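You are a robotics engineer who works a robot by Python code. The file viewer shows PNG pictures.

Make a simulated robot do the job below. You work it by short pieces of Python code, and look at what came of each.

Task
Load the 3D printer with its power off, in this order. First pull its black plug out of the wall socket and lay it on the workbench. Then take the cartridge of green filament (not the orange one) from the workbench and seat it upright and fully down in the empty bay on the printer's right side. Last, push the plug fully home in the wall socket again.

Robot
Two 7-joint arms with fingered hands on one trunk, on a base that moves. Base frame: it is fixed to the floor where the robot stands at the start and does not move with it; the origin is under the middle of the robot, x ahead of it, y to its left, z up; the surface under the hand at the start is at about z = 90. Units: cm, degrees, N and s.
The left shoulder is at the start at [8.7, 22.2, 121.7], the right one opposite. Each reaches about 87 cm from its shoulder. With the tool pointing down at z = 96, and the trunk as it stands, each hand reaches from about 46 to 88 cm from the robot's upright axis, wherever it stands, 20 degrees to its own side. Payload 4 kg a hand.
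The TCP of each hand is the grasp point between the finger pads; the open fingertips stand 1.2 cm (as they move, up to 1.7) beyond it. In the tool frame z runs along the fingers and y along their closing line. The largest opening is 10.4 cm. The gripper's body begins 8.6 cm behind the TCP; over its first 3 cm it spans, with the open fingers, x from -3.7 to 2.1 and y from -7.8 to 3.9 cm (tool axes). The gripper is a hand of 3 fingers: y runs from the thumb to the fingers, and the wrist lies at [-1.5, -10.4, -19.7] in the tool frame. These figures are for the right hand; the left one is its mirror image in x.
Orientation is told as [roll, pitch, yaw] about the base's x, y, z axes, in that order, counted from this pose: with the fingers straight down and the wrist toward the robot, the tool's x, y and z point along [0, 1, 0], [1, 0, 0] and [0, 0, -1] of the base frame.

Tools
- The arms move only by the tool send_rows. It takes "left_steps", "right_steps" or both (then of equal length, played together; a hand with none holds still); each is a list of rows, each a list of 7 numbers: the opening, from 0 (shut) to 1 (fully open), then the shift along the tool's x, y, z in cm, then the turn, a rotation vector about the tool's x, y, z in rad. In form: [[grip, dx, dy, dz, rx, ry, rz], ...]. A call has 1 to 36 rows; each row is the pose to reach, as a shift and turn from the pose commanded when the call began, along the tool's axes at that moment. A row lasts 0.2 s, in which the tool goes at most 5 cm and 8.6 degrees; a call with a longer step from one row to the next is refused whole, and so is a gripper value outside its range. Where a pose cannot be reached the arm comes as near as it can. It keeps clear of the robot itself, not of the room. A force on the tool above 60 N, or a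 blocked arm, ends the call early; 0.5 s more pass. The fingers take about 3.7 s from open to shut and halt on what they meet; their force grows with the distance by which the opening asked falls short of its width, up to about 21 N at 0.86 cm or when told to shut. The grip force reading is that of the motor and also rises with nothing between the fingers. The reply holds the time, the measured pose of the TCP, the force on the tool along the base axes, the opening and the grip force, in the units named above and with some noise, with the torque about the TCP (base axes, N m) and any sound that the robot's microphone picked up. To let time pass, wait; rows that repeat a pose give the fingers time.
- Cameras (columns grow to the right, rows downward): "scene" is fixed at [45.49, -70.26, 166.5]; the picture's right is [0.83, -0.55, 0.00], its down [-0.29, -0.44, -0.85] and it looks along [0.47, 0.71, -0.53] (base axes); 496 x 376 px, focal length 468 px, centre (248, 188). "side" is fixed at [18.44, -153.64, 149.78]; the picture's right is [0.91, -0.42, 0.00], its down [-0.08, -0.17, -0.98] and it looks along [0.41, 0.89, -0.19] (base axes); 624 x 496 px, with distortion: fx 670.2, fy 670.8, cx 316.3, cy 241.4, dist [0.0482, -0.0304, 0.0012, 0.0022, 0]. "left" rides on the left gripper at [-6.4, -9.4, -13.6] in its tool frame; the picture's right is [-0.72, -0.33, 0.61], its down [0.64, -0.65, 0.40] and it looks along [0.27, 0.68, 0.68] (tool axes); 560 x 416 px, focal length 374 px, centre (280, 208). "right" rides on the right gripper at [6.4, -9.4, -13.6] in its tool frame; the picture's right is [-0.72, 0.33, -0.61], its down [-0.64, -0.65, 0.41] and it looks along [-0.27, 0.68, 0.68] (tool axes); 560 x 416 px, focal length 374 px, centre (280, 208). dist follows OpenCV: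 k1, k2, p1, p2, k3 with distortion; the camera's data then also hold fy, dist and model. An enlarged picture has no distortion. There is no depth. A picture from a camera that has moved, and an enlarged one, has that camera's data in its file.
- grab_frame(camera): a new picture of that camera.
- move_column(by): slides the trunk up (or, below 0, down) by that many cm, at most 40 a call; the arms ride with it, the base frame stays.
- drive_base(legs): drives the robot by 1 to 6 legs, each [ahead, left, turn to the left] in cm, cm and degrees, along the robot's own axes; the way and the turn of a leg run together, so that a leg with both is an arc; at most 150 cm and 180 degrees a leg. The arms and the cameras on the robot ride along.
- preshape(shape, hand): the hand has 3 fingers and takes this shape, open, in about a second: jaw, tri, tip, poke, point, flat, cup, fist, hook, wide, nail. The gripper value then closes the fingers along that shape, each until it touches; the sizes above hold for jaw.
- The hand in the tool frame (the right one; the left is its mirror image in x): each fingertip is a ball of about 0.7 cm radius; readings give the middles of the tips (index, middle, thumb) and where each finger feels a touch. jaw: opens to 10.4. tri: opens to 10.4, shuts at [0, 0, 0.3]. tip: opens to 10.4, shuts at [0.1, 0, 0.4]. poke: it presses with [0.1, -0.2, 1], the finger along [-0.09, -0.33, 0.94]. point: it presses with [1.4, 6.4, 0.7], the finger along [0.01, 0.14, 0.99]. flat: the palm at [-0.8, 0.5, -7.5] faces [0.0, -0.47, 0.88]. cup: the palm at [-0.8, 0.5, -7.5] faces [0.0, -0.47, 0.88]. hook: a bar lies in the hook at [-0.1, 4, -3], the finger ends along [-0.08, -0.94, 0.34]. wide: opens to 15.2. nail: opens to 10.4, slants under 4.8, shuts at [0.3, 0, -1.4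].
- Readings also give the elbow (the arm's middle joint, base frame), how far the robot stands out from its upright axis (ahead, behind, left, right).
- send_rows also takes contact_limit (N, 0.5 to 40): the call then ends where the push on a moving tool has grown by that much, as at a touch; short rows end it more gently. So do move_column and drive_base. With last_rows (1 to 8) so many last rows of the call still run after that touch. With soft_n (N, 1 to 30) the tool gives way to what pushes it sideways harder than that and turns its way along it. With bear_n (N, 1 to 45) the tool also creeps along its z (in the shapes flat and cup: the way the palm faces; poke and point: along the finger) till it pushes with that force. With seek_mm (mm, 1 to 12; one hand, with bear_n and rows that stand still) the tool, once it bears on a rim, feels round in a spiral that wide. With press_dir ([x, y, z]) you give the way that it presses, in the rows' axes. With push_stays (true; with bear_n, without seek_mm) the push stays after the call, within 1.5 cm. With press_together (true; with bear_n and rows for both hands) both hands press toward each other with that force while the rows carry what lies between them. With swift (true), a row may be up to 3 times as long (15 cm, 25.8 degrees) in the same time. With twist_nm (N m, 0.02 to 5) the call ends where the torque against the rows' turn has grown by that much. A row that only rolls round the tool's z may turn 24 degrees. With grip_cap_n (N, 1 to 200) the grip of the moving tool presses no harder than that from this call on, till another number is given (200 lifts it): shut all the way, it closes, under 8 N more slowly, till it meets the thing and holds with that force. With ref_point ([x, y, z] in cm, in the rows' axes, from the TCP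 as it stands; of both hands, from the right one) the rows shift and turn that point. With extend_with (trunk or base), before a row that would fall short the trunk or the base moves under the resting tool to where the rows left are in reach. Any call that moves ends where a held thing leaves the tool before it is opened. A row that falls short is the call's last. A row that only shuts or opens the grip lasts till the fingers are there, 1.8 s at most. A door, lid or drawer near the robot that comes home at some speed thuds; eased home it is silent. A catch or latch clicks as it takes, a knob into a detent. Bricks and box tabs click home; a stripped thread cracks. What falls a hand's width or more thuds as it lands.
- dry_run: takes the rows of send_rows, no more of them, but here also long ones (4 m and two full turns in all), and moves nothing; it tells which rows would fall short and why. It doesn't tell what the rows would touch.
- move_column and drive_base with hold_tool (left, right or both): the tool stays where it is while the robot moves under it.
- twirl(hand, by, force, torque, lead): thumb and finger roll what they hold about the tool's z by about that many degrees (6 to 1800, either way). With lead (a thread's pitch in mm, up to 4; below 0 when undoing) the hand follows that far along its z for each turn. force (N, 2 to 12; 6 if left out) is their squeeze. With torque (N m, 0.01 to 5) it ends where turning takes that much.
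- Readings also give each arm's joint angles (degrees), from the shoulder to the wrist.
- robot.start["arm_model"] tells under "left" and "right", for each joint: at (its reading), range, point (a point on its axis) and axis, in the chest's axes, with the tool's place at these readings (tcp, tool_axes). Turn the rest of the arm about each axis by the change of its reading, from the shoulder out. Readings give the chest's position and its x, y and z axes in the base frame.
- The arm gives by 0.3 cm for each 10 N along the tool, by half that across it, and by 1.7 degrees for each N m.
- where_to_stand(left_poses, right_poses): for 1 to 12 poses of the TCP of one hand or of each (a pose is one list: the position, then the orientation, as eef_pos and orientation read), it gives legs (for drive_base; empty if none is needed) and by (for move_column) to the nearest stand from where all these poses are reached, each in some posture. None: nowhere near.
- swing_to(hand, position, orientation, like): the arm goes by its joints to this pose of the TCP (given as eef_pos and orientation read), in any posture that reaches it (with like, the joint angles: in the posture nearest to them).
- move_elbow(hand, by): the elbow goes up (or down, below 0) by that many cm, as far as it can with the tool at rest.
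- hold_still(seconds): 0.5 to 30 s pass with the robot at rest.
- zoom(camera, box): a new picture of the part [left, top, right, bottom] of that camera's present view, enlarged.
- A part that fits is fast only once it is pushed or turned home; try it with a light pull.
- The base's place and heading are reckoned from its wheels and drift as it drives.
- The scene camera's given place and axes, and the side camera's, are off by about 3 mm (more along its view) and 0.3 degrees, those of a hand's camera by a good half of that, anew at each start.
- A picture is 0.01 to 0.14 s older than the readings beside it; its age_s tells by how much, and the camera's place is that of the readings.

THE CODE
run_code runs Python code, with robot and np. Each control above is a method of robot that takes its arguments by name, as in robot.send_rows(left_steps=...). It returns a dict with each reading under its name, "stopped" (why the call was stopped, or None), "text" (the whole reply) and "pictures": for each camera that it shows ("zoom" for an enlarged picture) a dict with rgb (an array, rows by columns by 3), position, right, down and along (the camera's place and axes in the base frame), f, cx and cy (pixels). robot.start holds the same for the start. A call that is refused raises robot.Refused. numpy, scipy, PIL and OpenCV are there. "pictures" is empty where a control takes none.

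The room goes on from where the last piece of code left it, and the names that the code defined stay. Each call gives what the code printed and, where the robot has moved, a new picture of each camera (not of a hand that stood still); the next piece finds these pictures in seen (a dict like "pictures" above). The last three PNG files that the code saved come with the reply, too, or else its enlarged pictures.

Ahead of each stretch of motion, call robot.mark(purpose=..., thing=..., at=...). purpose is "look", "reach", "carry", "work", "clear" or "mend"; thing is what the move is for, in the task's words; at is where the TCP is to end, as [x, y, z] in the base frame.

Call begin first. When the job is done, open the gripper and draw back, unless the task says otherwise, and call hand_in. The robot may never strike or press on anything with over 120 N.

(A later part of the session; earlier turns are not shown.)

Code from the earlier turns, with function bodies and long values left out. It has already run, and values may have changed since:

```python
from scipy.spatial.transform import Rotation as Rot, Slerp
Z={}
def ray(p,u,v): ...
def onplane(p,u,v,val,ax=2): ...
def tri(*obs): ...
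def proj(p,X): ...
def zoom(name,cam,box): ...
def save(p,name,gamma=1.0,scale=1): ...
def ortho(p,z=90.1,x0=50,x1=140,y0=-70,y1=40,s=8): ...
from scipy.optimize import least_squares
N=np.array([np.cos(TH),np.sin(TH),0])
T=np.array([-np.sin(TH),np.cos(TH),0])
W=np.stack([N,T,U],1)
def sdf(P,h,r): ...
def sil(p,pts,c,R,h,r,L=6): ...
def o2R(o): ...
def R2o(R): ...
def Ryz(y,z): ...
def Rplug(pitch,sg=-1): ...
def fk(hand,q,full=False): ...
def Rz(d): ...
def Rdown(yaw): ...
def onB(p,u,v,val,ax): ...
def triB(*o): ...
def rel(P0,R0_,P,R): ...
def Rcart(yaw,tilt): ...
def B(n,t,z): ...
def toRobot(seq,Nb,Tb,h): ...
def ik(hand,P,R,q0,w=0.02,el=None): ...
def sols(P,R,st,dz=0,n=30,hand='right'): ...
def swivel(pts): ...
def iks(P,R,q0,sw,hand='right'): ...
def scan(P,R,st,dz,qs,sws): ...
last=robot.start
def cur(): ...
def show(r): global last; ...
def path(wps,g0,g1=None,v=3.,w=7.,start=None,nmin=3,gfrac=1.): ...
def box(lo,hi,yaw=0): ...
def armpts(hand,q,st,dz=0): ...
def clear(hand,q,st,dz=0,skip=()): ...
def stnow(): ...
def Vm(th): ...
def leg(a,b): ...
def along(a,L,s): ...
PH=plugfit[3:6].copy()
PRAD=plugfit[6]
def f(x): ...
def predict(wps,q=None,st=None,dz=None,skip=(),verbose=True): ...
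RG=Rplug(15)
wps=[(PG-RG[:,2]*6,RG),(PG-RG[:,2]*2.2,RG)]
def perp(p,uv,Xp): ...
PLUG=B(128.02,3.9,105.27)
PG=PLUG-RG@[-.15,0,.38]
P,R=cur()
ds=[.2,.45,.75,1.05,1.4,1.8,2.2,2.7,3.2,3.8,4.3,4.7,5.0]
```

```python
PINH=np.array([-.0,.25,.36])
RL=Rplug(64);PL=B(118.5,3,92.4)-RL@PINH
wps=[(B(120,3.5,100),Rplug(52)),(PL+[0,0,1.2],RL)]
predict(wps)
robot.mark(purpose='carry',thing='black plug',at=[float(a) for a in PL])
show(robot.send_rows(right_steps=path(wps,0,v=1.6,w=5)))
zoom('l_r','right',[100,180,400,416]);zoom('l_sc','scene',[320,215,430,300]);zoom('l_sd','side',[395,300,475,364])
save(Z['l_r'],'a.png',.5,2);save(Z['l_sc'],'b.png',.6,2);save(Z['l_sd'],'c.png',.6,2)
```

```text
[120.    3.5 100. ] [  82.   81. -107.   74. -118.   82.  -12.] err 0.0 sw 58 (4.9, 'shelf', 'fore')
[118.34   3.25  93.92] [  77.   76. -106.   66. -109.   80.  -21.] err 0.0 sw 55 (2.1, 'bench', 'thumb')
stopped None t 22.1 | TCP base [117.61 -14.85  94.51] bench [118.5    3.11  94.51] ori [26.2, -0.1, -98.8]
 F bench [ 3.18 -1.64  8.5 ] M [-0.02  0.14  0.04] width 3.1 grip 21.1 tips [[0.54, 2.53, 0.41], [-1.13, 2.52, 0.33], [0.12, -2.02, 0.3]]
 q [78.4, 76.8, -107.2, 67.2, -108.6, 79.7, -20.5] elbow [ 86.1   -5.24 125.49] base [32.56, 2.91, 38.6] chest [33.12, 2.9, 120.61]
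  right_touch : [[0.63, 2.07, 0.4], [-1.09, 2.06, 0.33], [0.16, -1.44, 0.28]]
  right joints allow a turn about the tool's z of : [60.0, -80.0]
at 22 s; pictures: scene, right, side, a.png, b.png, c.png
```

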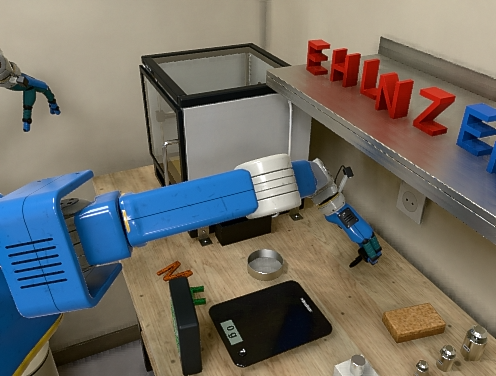

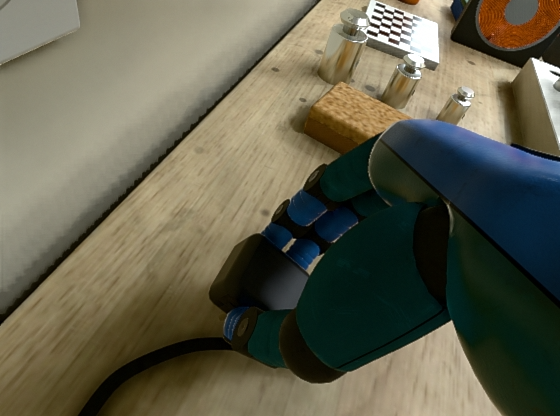

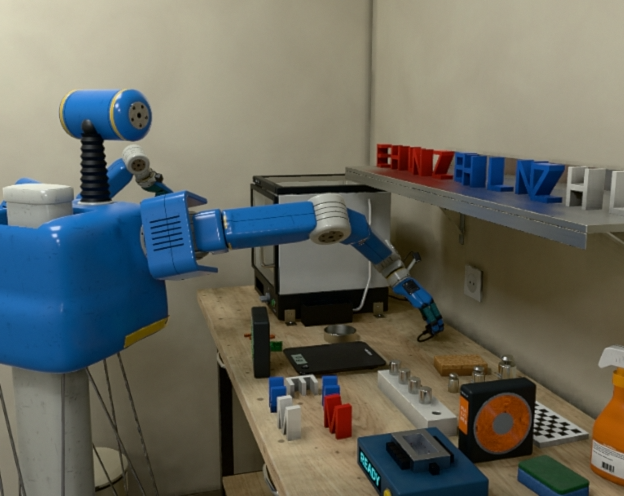

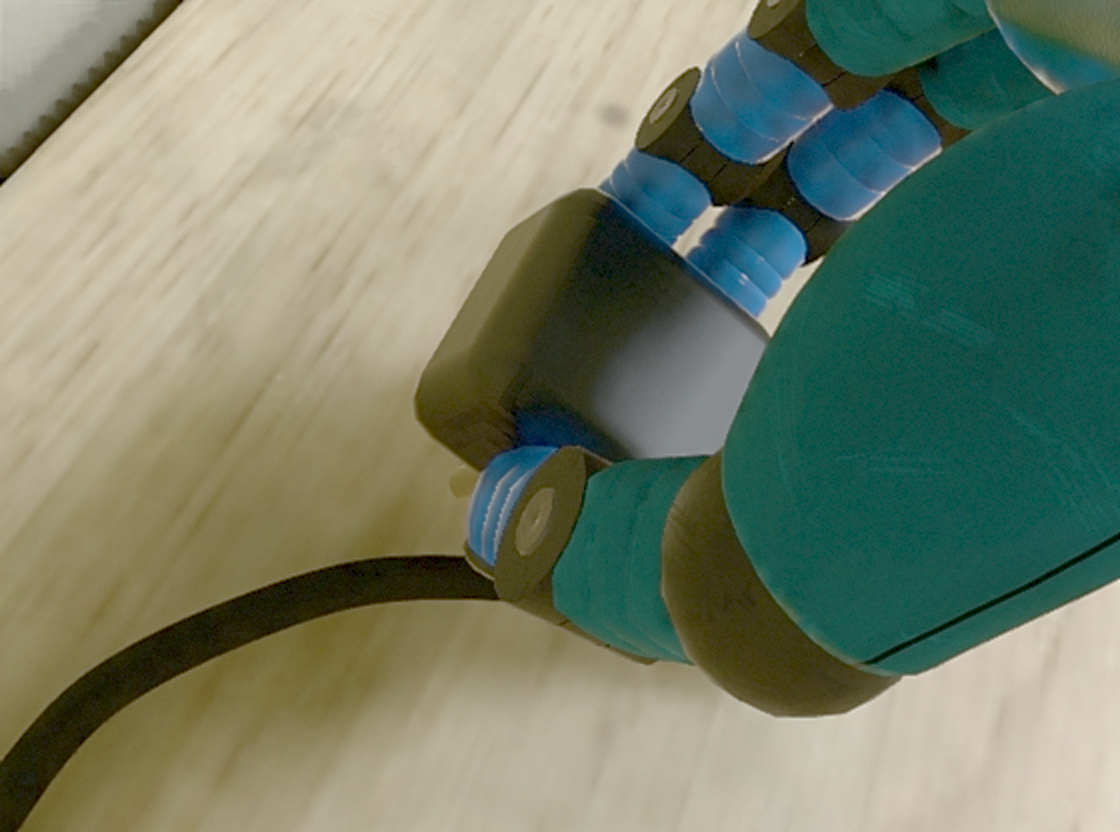

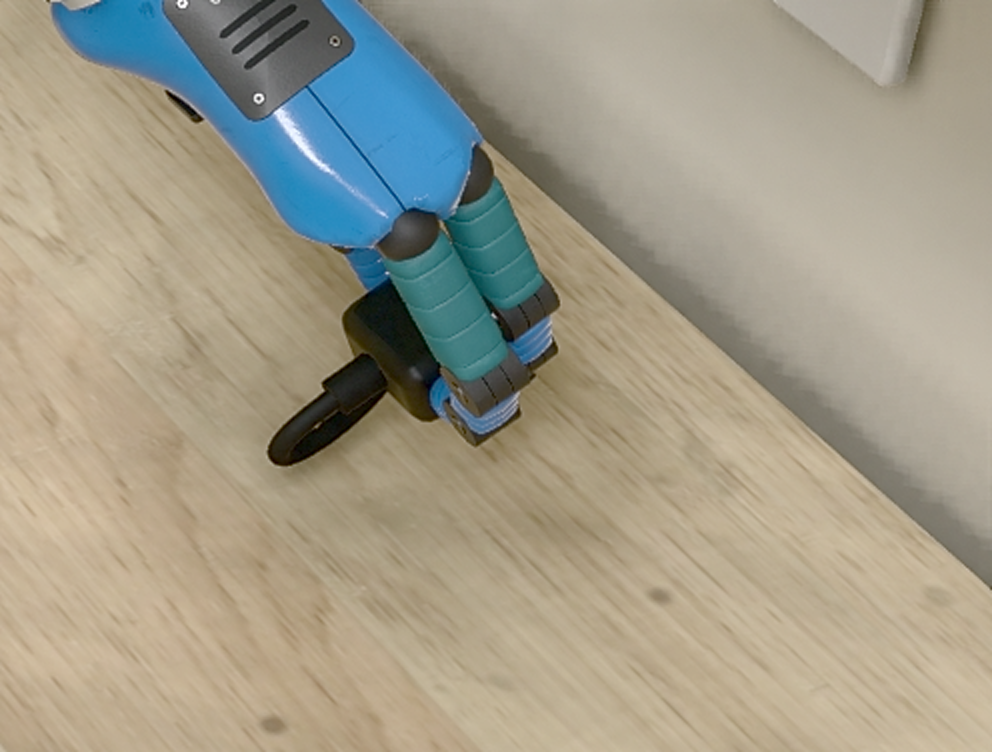

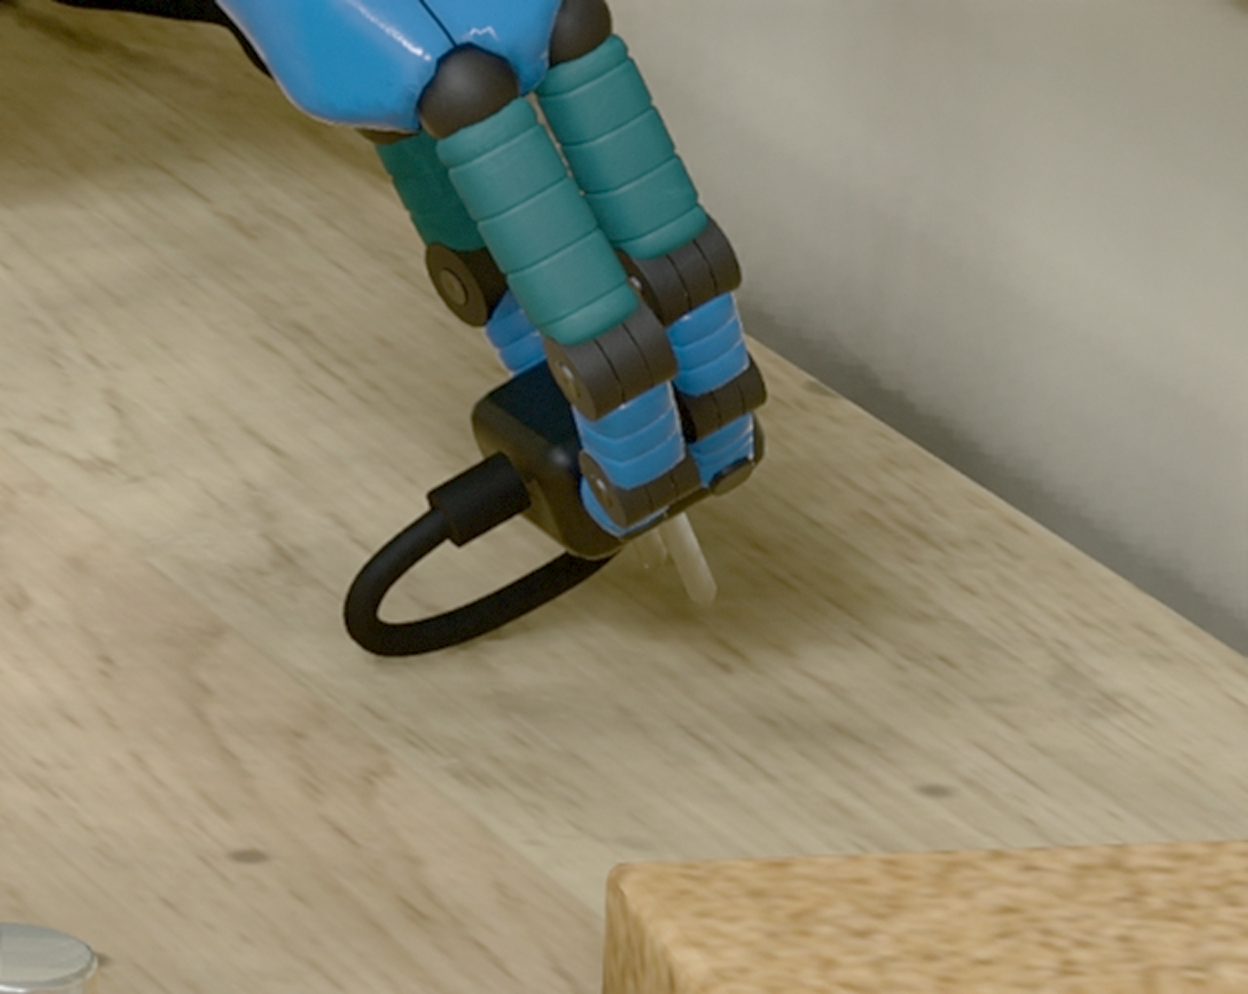

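```python
a,b=Z['l_sc'],Z['l_sd']
print('relief end',triB((a,334/2,399/2),(b,444/2,520/2)))
print('relief root',triB((a,375/2,371/2),(b,512/2,481/2)))
print('bend',triB((a,278/2,453/2),(b,360/2,618/2)))
print('return',triB((a,340/2,428/2),(b,470/2,620/2)),triB((a,375/2,395/2),(b,540/2,585/2)))
print('knot',triB((a,660/2,596/2),(b,934/2,791/2)),triB((a,273/2,724/2),(b,248/2,856/2)))
print('pin',onB(b,707/2,603/2,3.5,1),onB(b,657/2,570/2,5.4,1))
for uv in [(480,578),(380,580),(250,615),(100,690),(10,800)]: print(onplane(Z['l_r'],uv[0]/2,uv[1]/2,90.3)@W)
zoom('c_sc','scene',[295,165,455,285]);zoom('c_sd','side',[375,275,485,363]);g=robot.grab_frame(camera='right')
print(g['text'])
save(Z['c_sc'],'a.png',.7,2);save(Z['c_sd'],'b.png',.6,2);save(g['pictures']['right'],'c.png',.6,2)
```

```text
relief end (array([115.18,   4.59,  92.36]), [0.06, 0.06])
relief root (array([116.38,   4.53,  92.96]), [0.07, 0.07])
bend (array([113.86,   4.96,  90.63]), [0.06, 0.06])
return (array([116.2 ,   5.41,  90.25]), [0.15, 0.15]) (array([117.68,   5.86,  90.57]), [0.12, 0.12])
knot (array([120.37,  -3.19,  89.78]), [0.06, 0.06]) (array([108.4 ,  -2.73,  89.74]), [0.05, 0.05])
pin [119.51   3.5   90.8 ] [119.52   5.4   90.75]
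[119.     4.74  90.3 ]
[120.29   5.36  90.3 ]
[121.66   6.53  90.3 ]
[122.87   8.13  90.3 ]
[123.07   9.63  90.3 ]
taken
at 22 s; pictures: a.png, b.png, c.png
```

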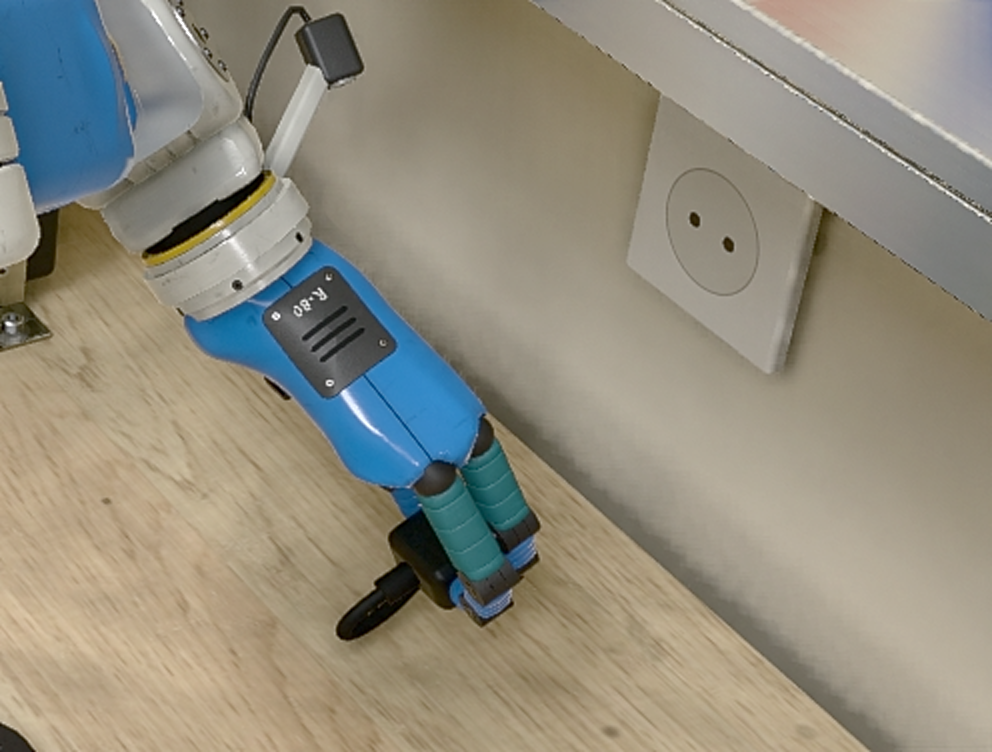

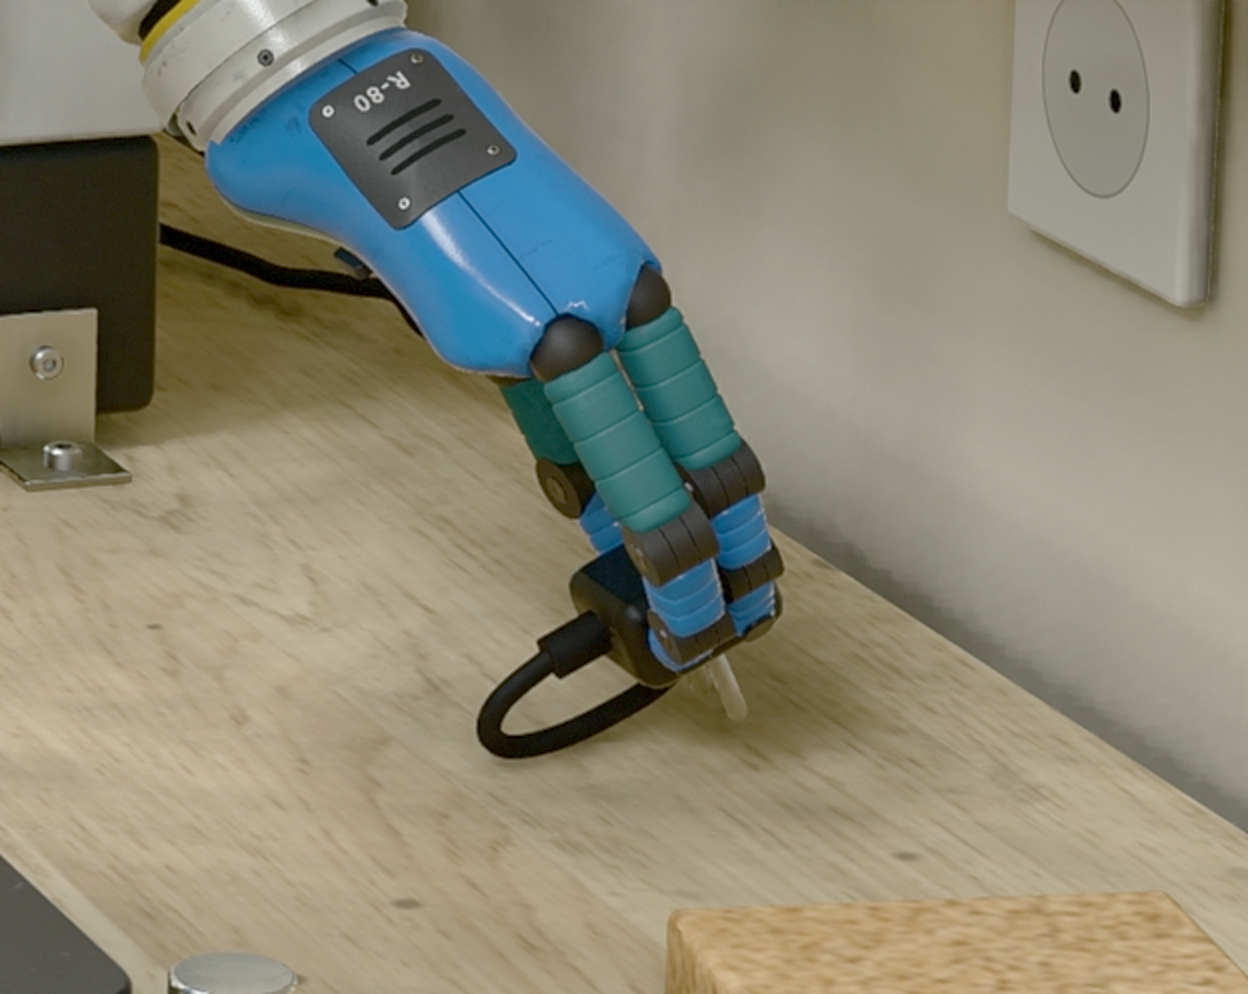

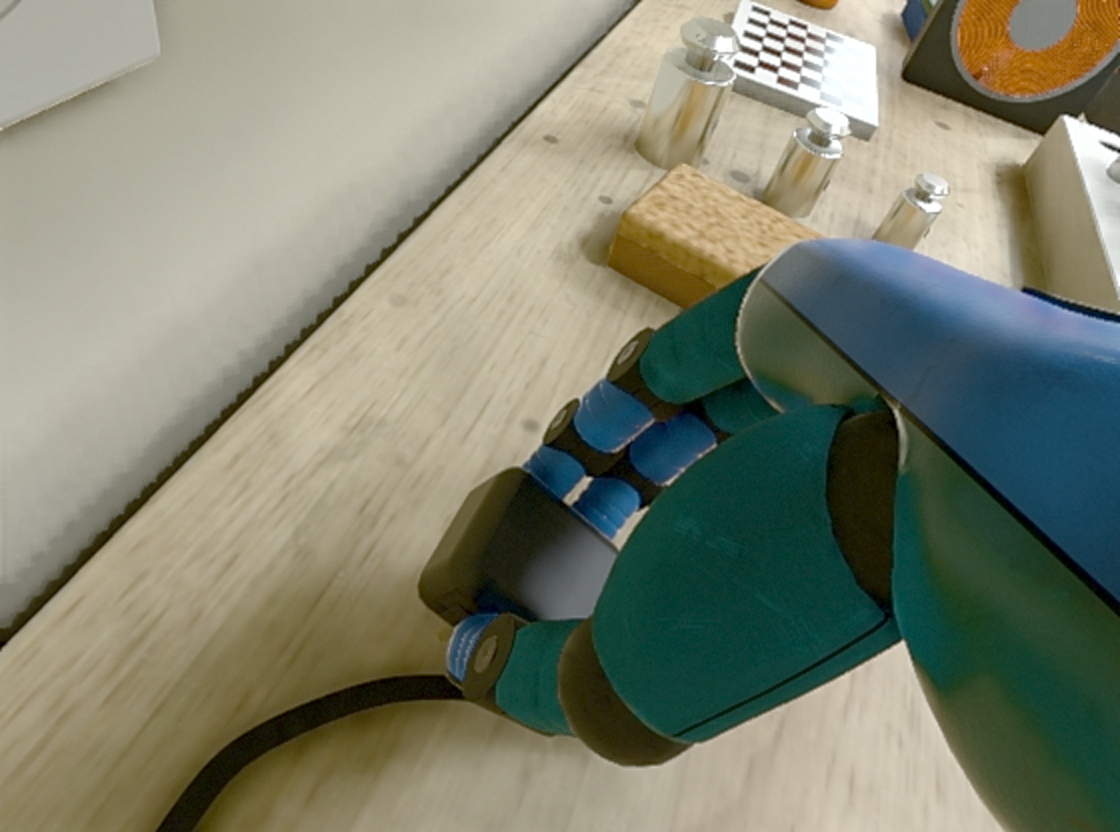

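```python
RL=Rplug(54);PL=B(119.6,.3,92.4)-RL@PINH
P,R=cur()
robot.mark(purpose='carry',thing='black plug',at=[float(a) for a in PL])
st_=(wps[-1][0]+[0,0,.2],wps[-1][1])
show(robot.send_rows(right_steps=path([(B(119.1,1.7,94.5),Rplug(60)),(PL+[0,0,.8],RL)],0,v=.8,w=3,start=st_)))
zoom('l_r','right',[100,180,400,416]);zoom('l_sc','scene',[330,220,440,305]);zoom('l_sd','side',[400,303,480,367])
save(Z['l_r'],'a.png',.5,2);save(Z['l_sc'],'b.png',.6,2);save(Z['l_sd'],'c.png',.6,2)
```

```text
stopped None t 24.0 | TCP base [118.16 -17.38  93.43] bench [119.43   0.69  93.43] ori [35.9, 0.3, -98.6]
 F bench [1.11 0.68 3.3 ] M [0.07 0.03 0.  ] width 3.11 grip 20.9 tips [[0.53, 2.37, 0.38], [-1.05, 2.31, 0.35], [0.06, -2.04, 0.3]]
 q [76.1, 80.2, -109.1, 73.2, -117.6, 74.8, -8.3] elbow [ 85.81  -7.08 125.11] base [32.56, 2.92, 38.6] chest [33.15, 2.95, 120.6]
  right_touch : [[0.55, 1.96, 0.41], [-1.0, 1.89, 0.36], [0.11, -1.6, 0.29]]
  right joints allow a turn about the tool's z of : [210.0, -60.0]
at 24 s; pictures: scene, right, side, a.png, b.png, c.png
```

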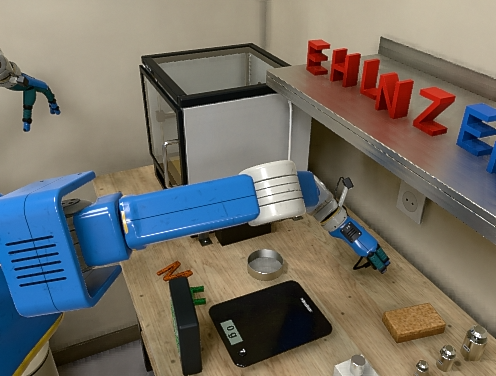

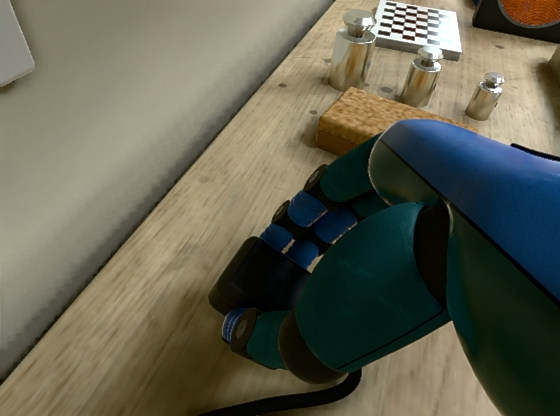

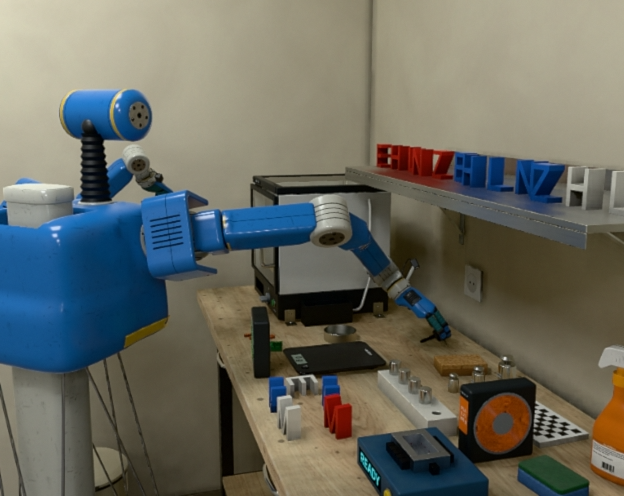

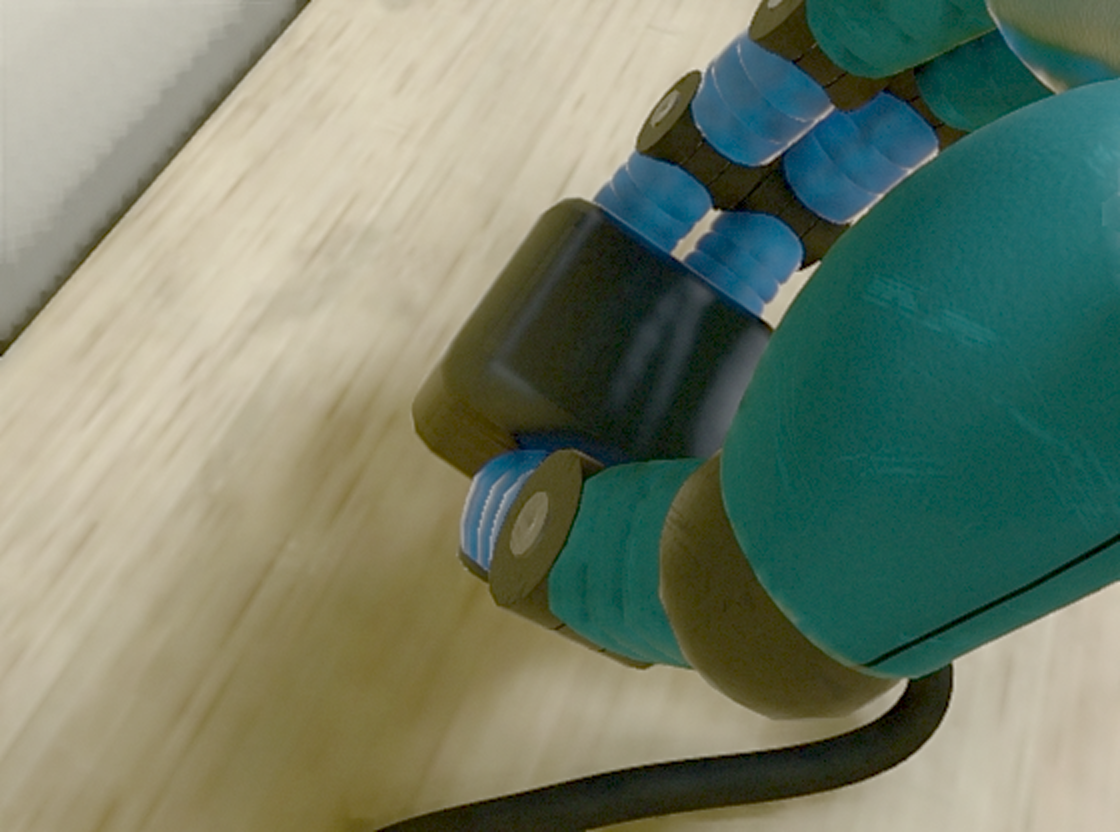

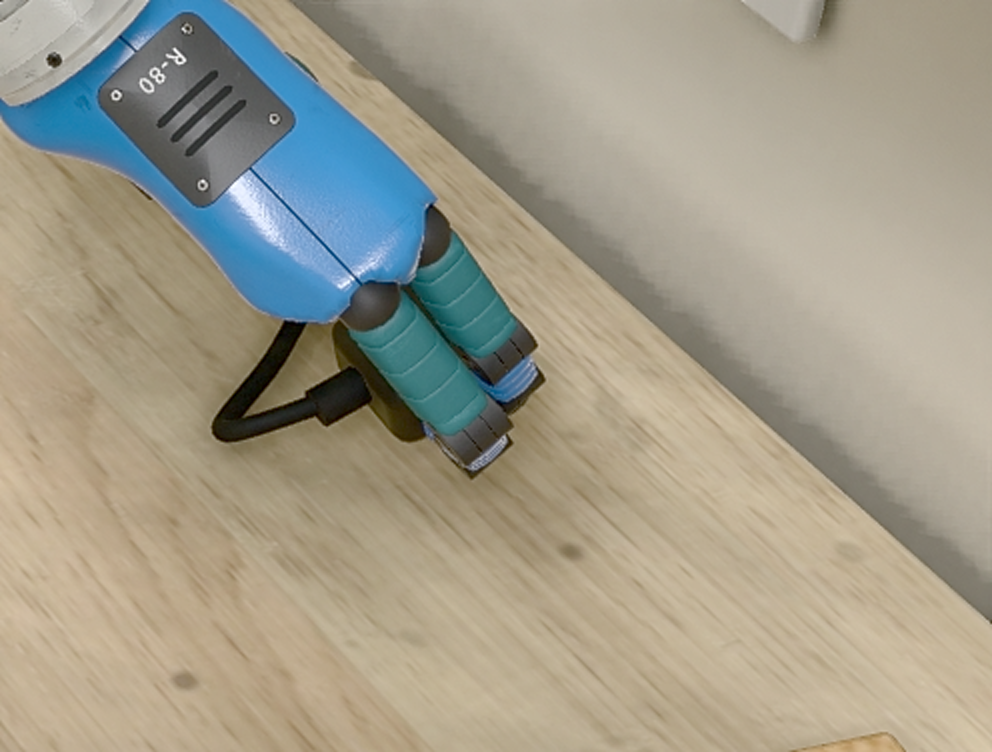

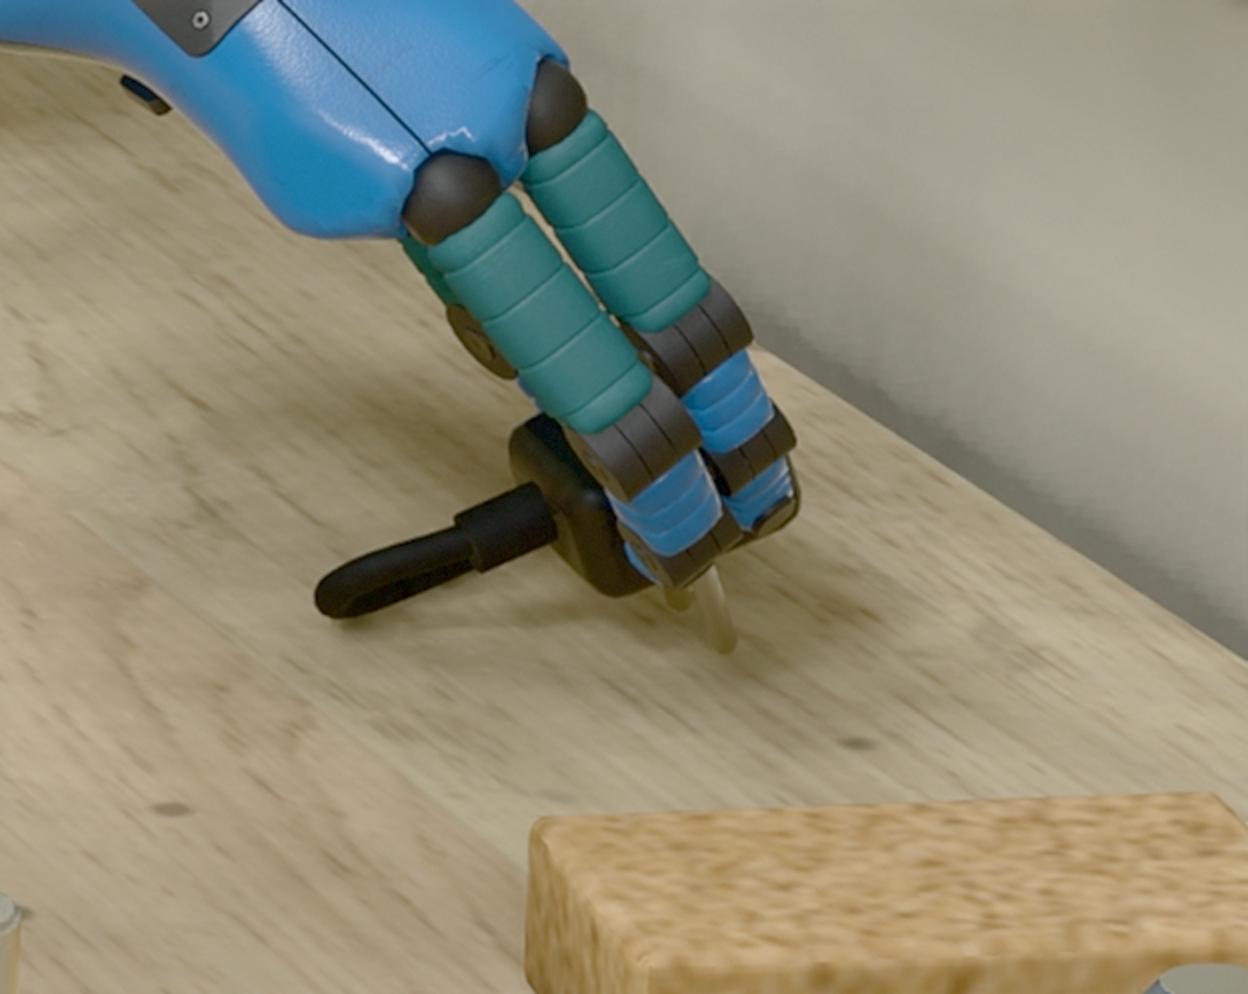

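```python
a,b=Z['l_sc'],Z['l_sd']
e1=triB((a,316/2,408/2),(b,467/2,543/2));e2=triB((a,360/2,385/2),(b,545/2,511/2))
print('relief end',e1,'root',e2)
print('bend',triB((a,225/2,431/2),(b,333/2,598/2)))
print('pin',onB(b,727/2,652/2,.9,1),onB(b,727/2,652/2,89.8,2),onB(b,680/2,611/2,89.8,2))
d=onB(b,545/2,511/2,1.85,1)-onB(b,467/2,543/2,1.85,1);print('pitch',90-np.degrees(np.arctan2(d[2],d[0])))
def fitplug(obs,c0,R0_,fixed=None):
    def f(x):
        R=Rot.from_rotvec(x[3:6]).as_matrix()@R0_
        return np.concatenate([sil(p,np.array(o)/2,x[:3]+off,R,PH,PRAD) for p,o,off in obs]+[x[3:6]*.02])
    s=least_squares(f,np.r_[c0,0,0,0]);R=Rot.from_rotvec(s.x[3:]).as_matrix()@R0_
    print('plug',s.x[:3]@W,'yaw,pitch,roll',Rot.from_matrix(W.T@R).as_euler('ZYX',degrees=True),'y axis',R[:,1]@W,'res',np.abs(s.fun).max());return s.x[:3],R
def Rp(p): return W@Rot.from_euler('y',p,degrees=True).as_matrix()
c,Rq=fitplug([(Z['l_r'],[(553,208),(575,198),(598,206),(680,262),(765,322),(500,288),(445,360),(415,402),(416,432),(440,457),(468,474),(598,462)],0)],cur()[0]+cur()[1]@PINH,Rp(66))
```

```text
relief end (array([116.11,   2.58,  91.71]), [0.08, 0.08]) root (array([117.41,   2.45,  92.17]), [0.04, 0.04])
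bend (array([114.34,   3.96,  90.45]), [0.07, 0.07])
pin [120.04   0.9   89.95] [120.23   1.27  89.8 ] [120.4    3.33  89.8 ]
pitch 73.27816868454833
plug [119.64   0.45  92.82] yaw,pitch,roll [-19.95  33.83 -34.55] y axis [-0.02  0.88 -0.47] res 0.47087092104064354
at 24 s; pictures: none, as the robot has not moved
```

```python
P,R=cur();piv=B(120.6,.5,90.2)
rows=[]
for ang in [1,3,6,9,12,15,17,18.5,19]:
    Q=Rot.from_rotvec(-np.radians(ang)*T).as_matrix();rows.append([0]+rel(P,R,piv+Q@(P-piv)+[0,0,.1*ang/19],Q@R))
robot.mark(purpose='carry',thing='black plug',at=[float(a) for a in piv+Q@(P-piv)])
show(robot.send_rows(right_steps=rows,contact_limit=4))
zoom('l_r','right',[100,180,400,416]);zoom('l_sc','scene',[330,220,440,305]);zoom('l_sd','side',[400,303,480,367])
save(Z['l_r'],'a.png',.5,2);save(Z['l_sc'],'b.png',.6,2);save(Z['l_sd'],'c.png',.6,2)
```

```text
stopped stopped in row 1 (right hand): the force on the tool changed by as much as was asked; the commanded pose now lies on the row's line, as far along as the tool got t 24.7 | TCP base [118.18 -17.37  93.44] bench [119.45   0.71  93.44] ori [35.8, 0.4, -98.8]
 F bench [ 1.73 -0.04  3.2 ] M [ 0.1   0.09 -0.06] width 3.16 grip 20.7 tips [[0.53, 2.37, 0.38], [-1.05, 2.31, 0.35], [0.06, -2.04, 0.3]]
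 q [76.1, 80.2, -109.0, 73.2, -117.6, 74.8, -8.2] elbow [ 85.81  -7.08 125.11] base [32.55, 2.92, 38.6] chest [33.16, 3.02, 120.58]
  right_touch : [[0.63, 1.99, 0.34], [-1.03, 1.84, 0.43], [-0.02, -1.68, 0.29]]
  right joints allow a turn about the tool's z of : [360.0, -60.0]
  stopped in row 1 (right hand) : the force on the tool changed by as much as was asked; the commanded pose now lies on the row's line, as far along as the tool got
at 25 s; pictures: scene, side, a.png, b.png, c.png
```

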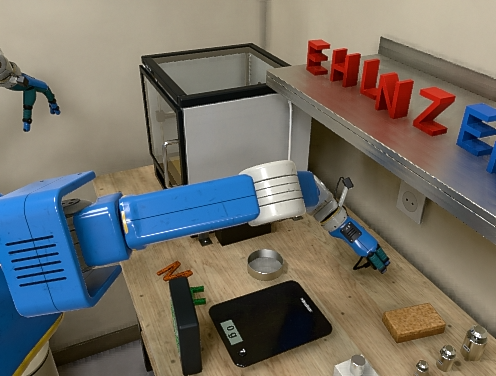

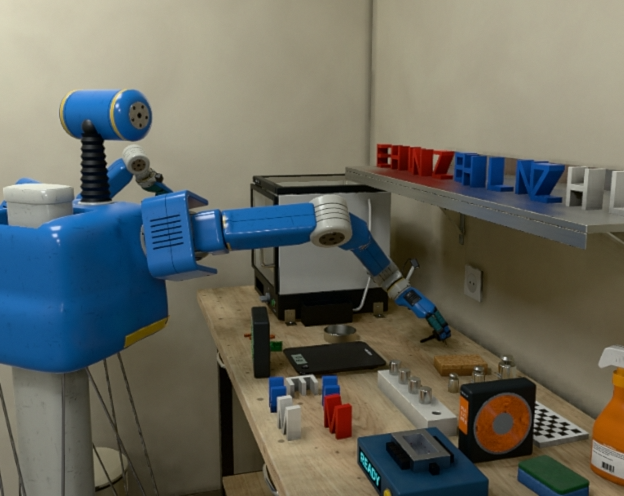

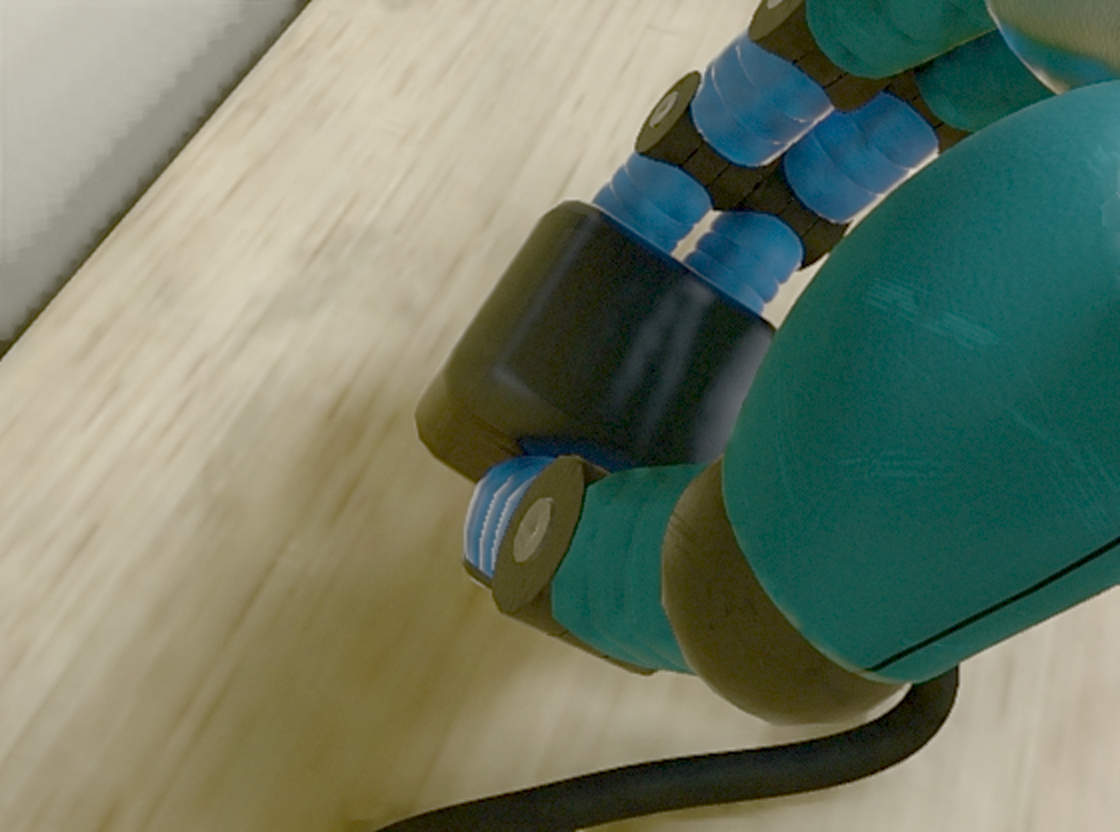

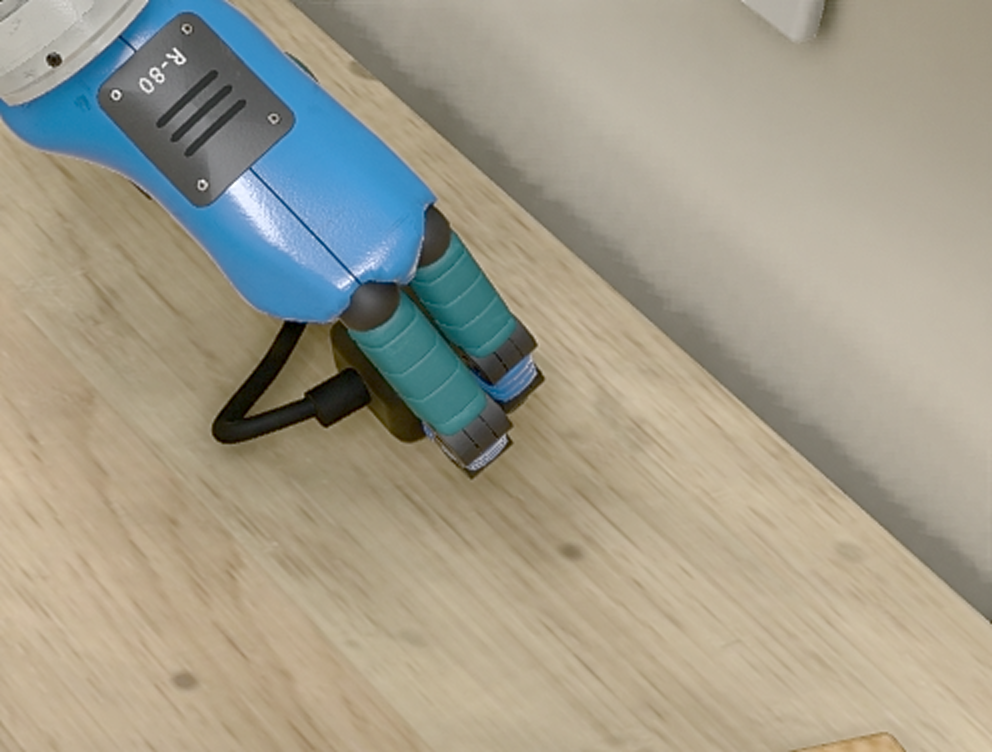

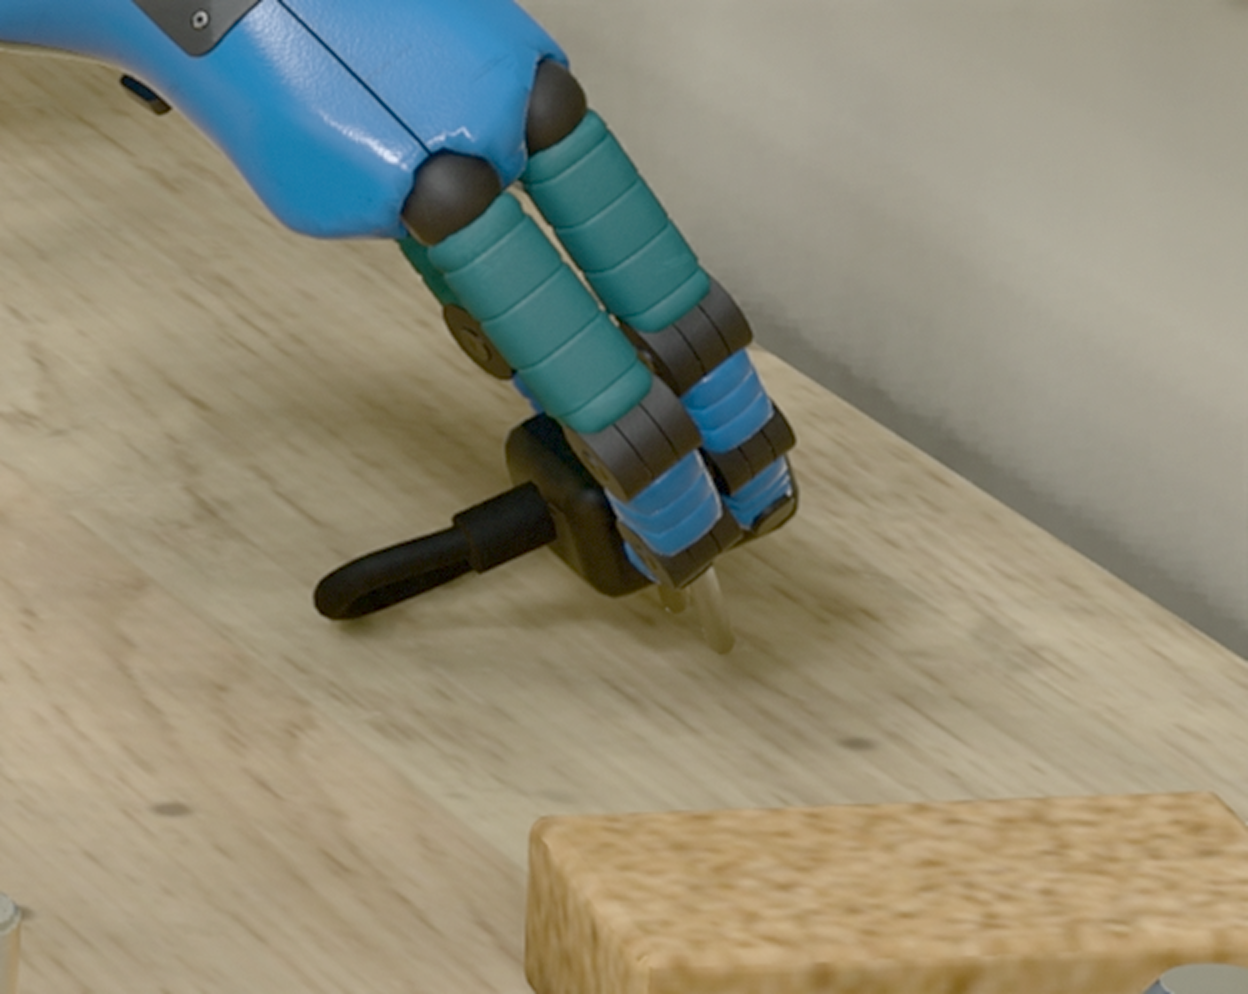

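```python
P,R=cur();rows=[]
for ang,dn,dz in [(1,.25,.08),(3,.55,.15),(6,.85,.2),(9,1.1,.2),(12,1.3,.2),(15,1.45,.2),(17,1.55,.2),(18,1.6,.2)]:
    Q=Rot.from_rotvec(-np.radians(ang)*T).as_matrix();Pn=piv+Q@(P-piv)+B(dn,0,dz);rows.append([0]+rel(P,R,Pn,Q@R))
robot.mark(purpose='carry',thing='black plug',at=[float(a) for a in Pn])
show(robot.send_rows(right_steps=rows+rows[-1:]*2))
zoom('l_r','right',[100,180,400,416]);zoom('l_sc','scene',[330,220,440,305]);zoom('l_sd','side',[400,303,480,367])
save(Z['l_r'],'a.png',.5,2);save(Z['l_sc'],'b.png',.6,2);save(Z['l_sd'],'c.png',.6,2)
```

```text
stopped None t 27.0 | TCP base [118.8  -17.65  93.32] bench [120.1    0.52  93.32] ori [54.1, 0.1, -98.6]
 F bench [-0.06 -0.92  5.1 ] M [0.07 0.11 0.05] width 3.19 grip 20.7 tips [[0.53, 2.37, 0.38], [-1.15, 2.34, 0.34], [-0.04, -2.15, 0.35]]
 q [72.8, 79.1, -111.5, 78.9, -135.0, 75.6, 16.0] elbow [ 85.82  -7.31 123.83] base [32.55, 2.92, 38.6] chest [33.07, 3.0, 120.69]
  left_mean force : [0.01, -0.05, -0.16]
  right_mean force : [-0.57, 0.27, 4.69]
  right_touch : [[0.56, 2.05, 0.4], [-1.03, 1.92, 0.31], [-0.05, -1.62, 0.35]]
  right joints allow a turn about the tool's z of : [360.0, -50.0]
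at 27 s; pictures: scene, right, side, a.png, b.png, c.png
```

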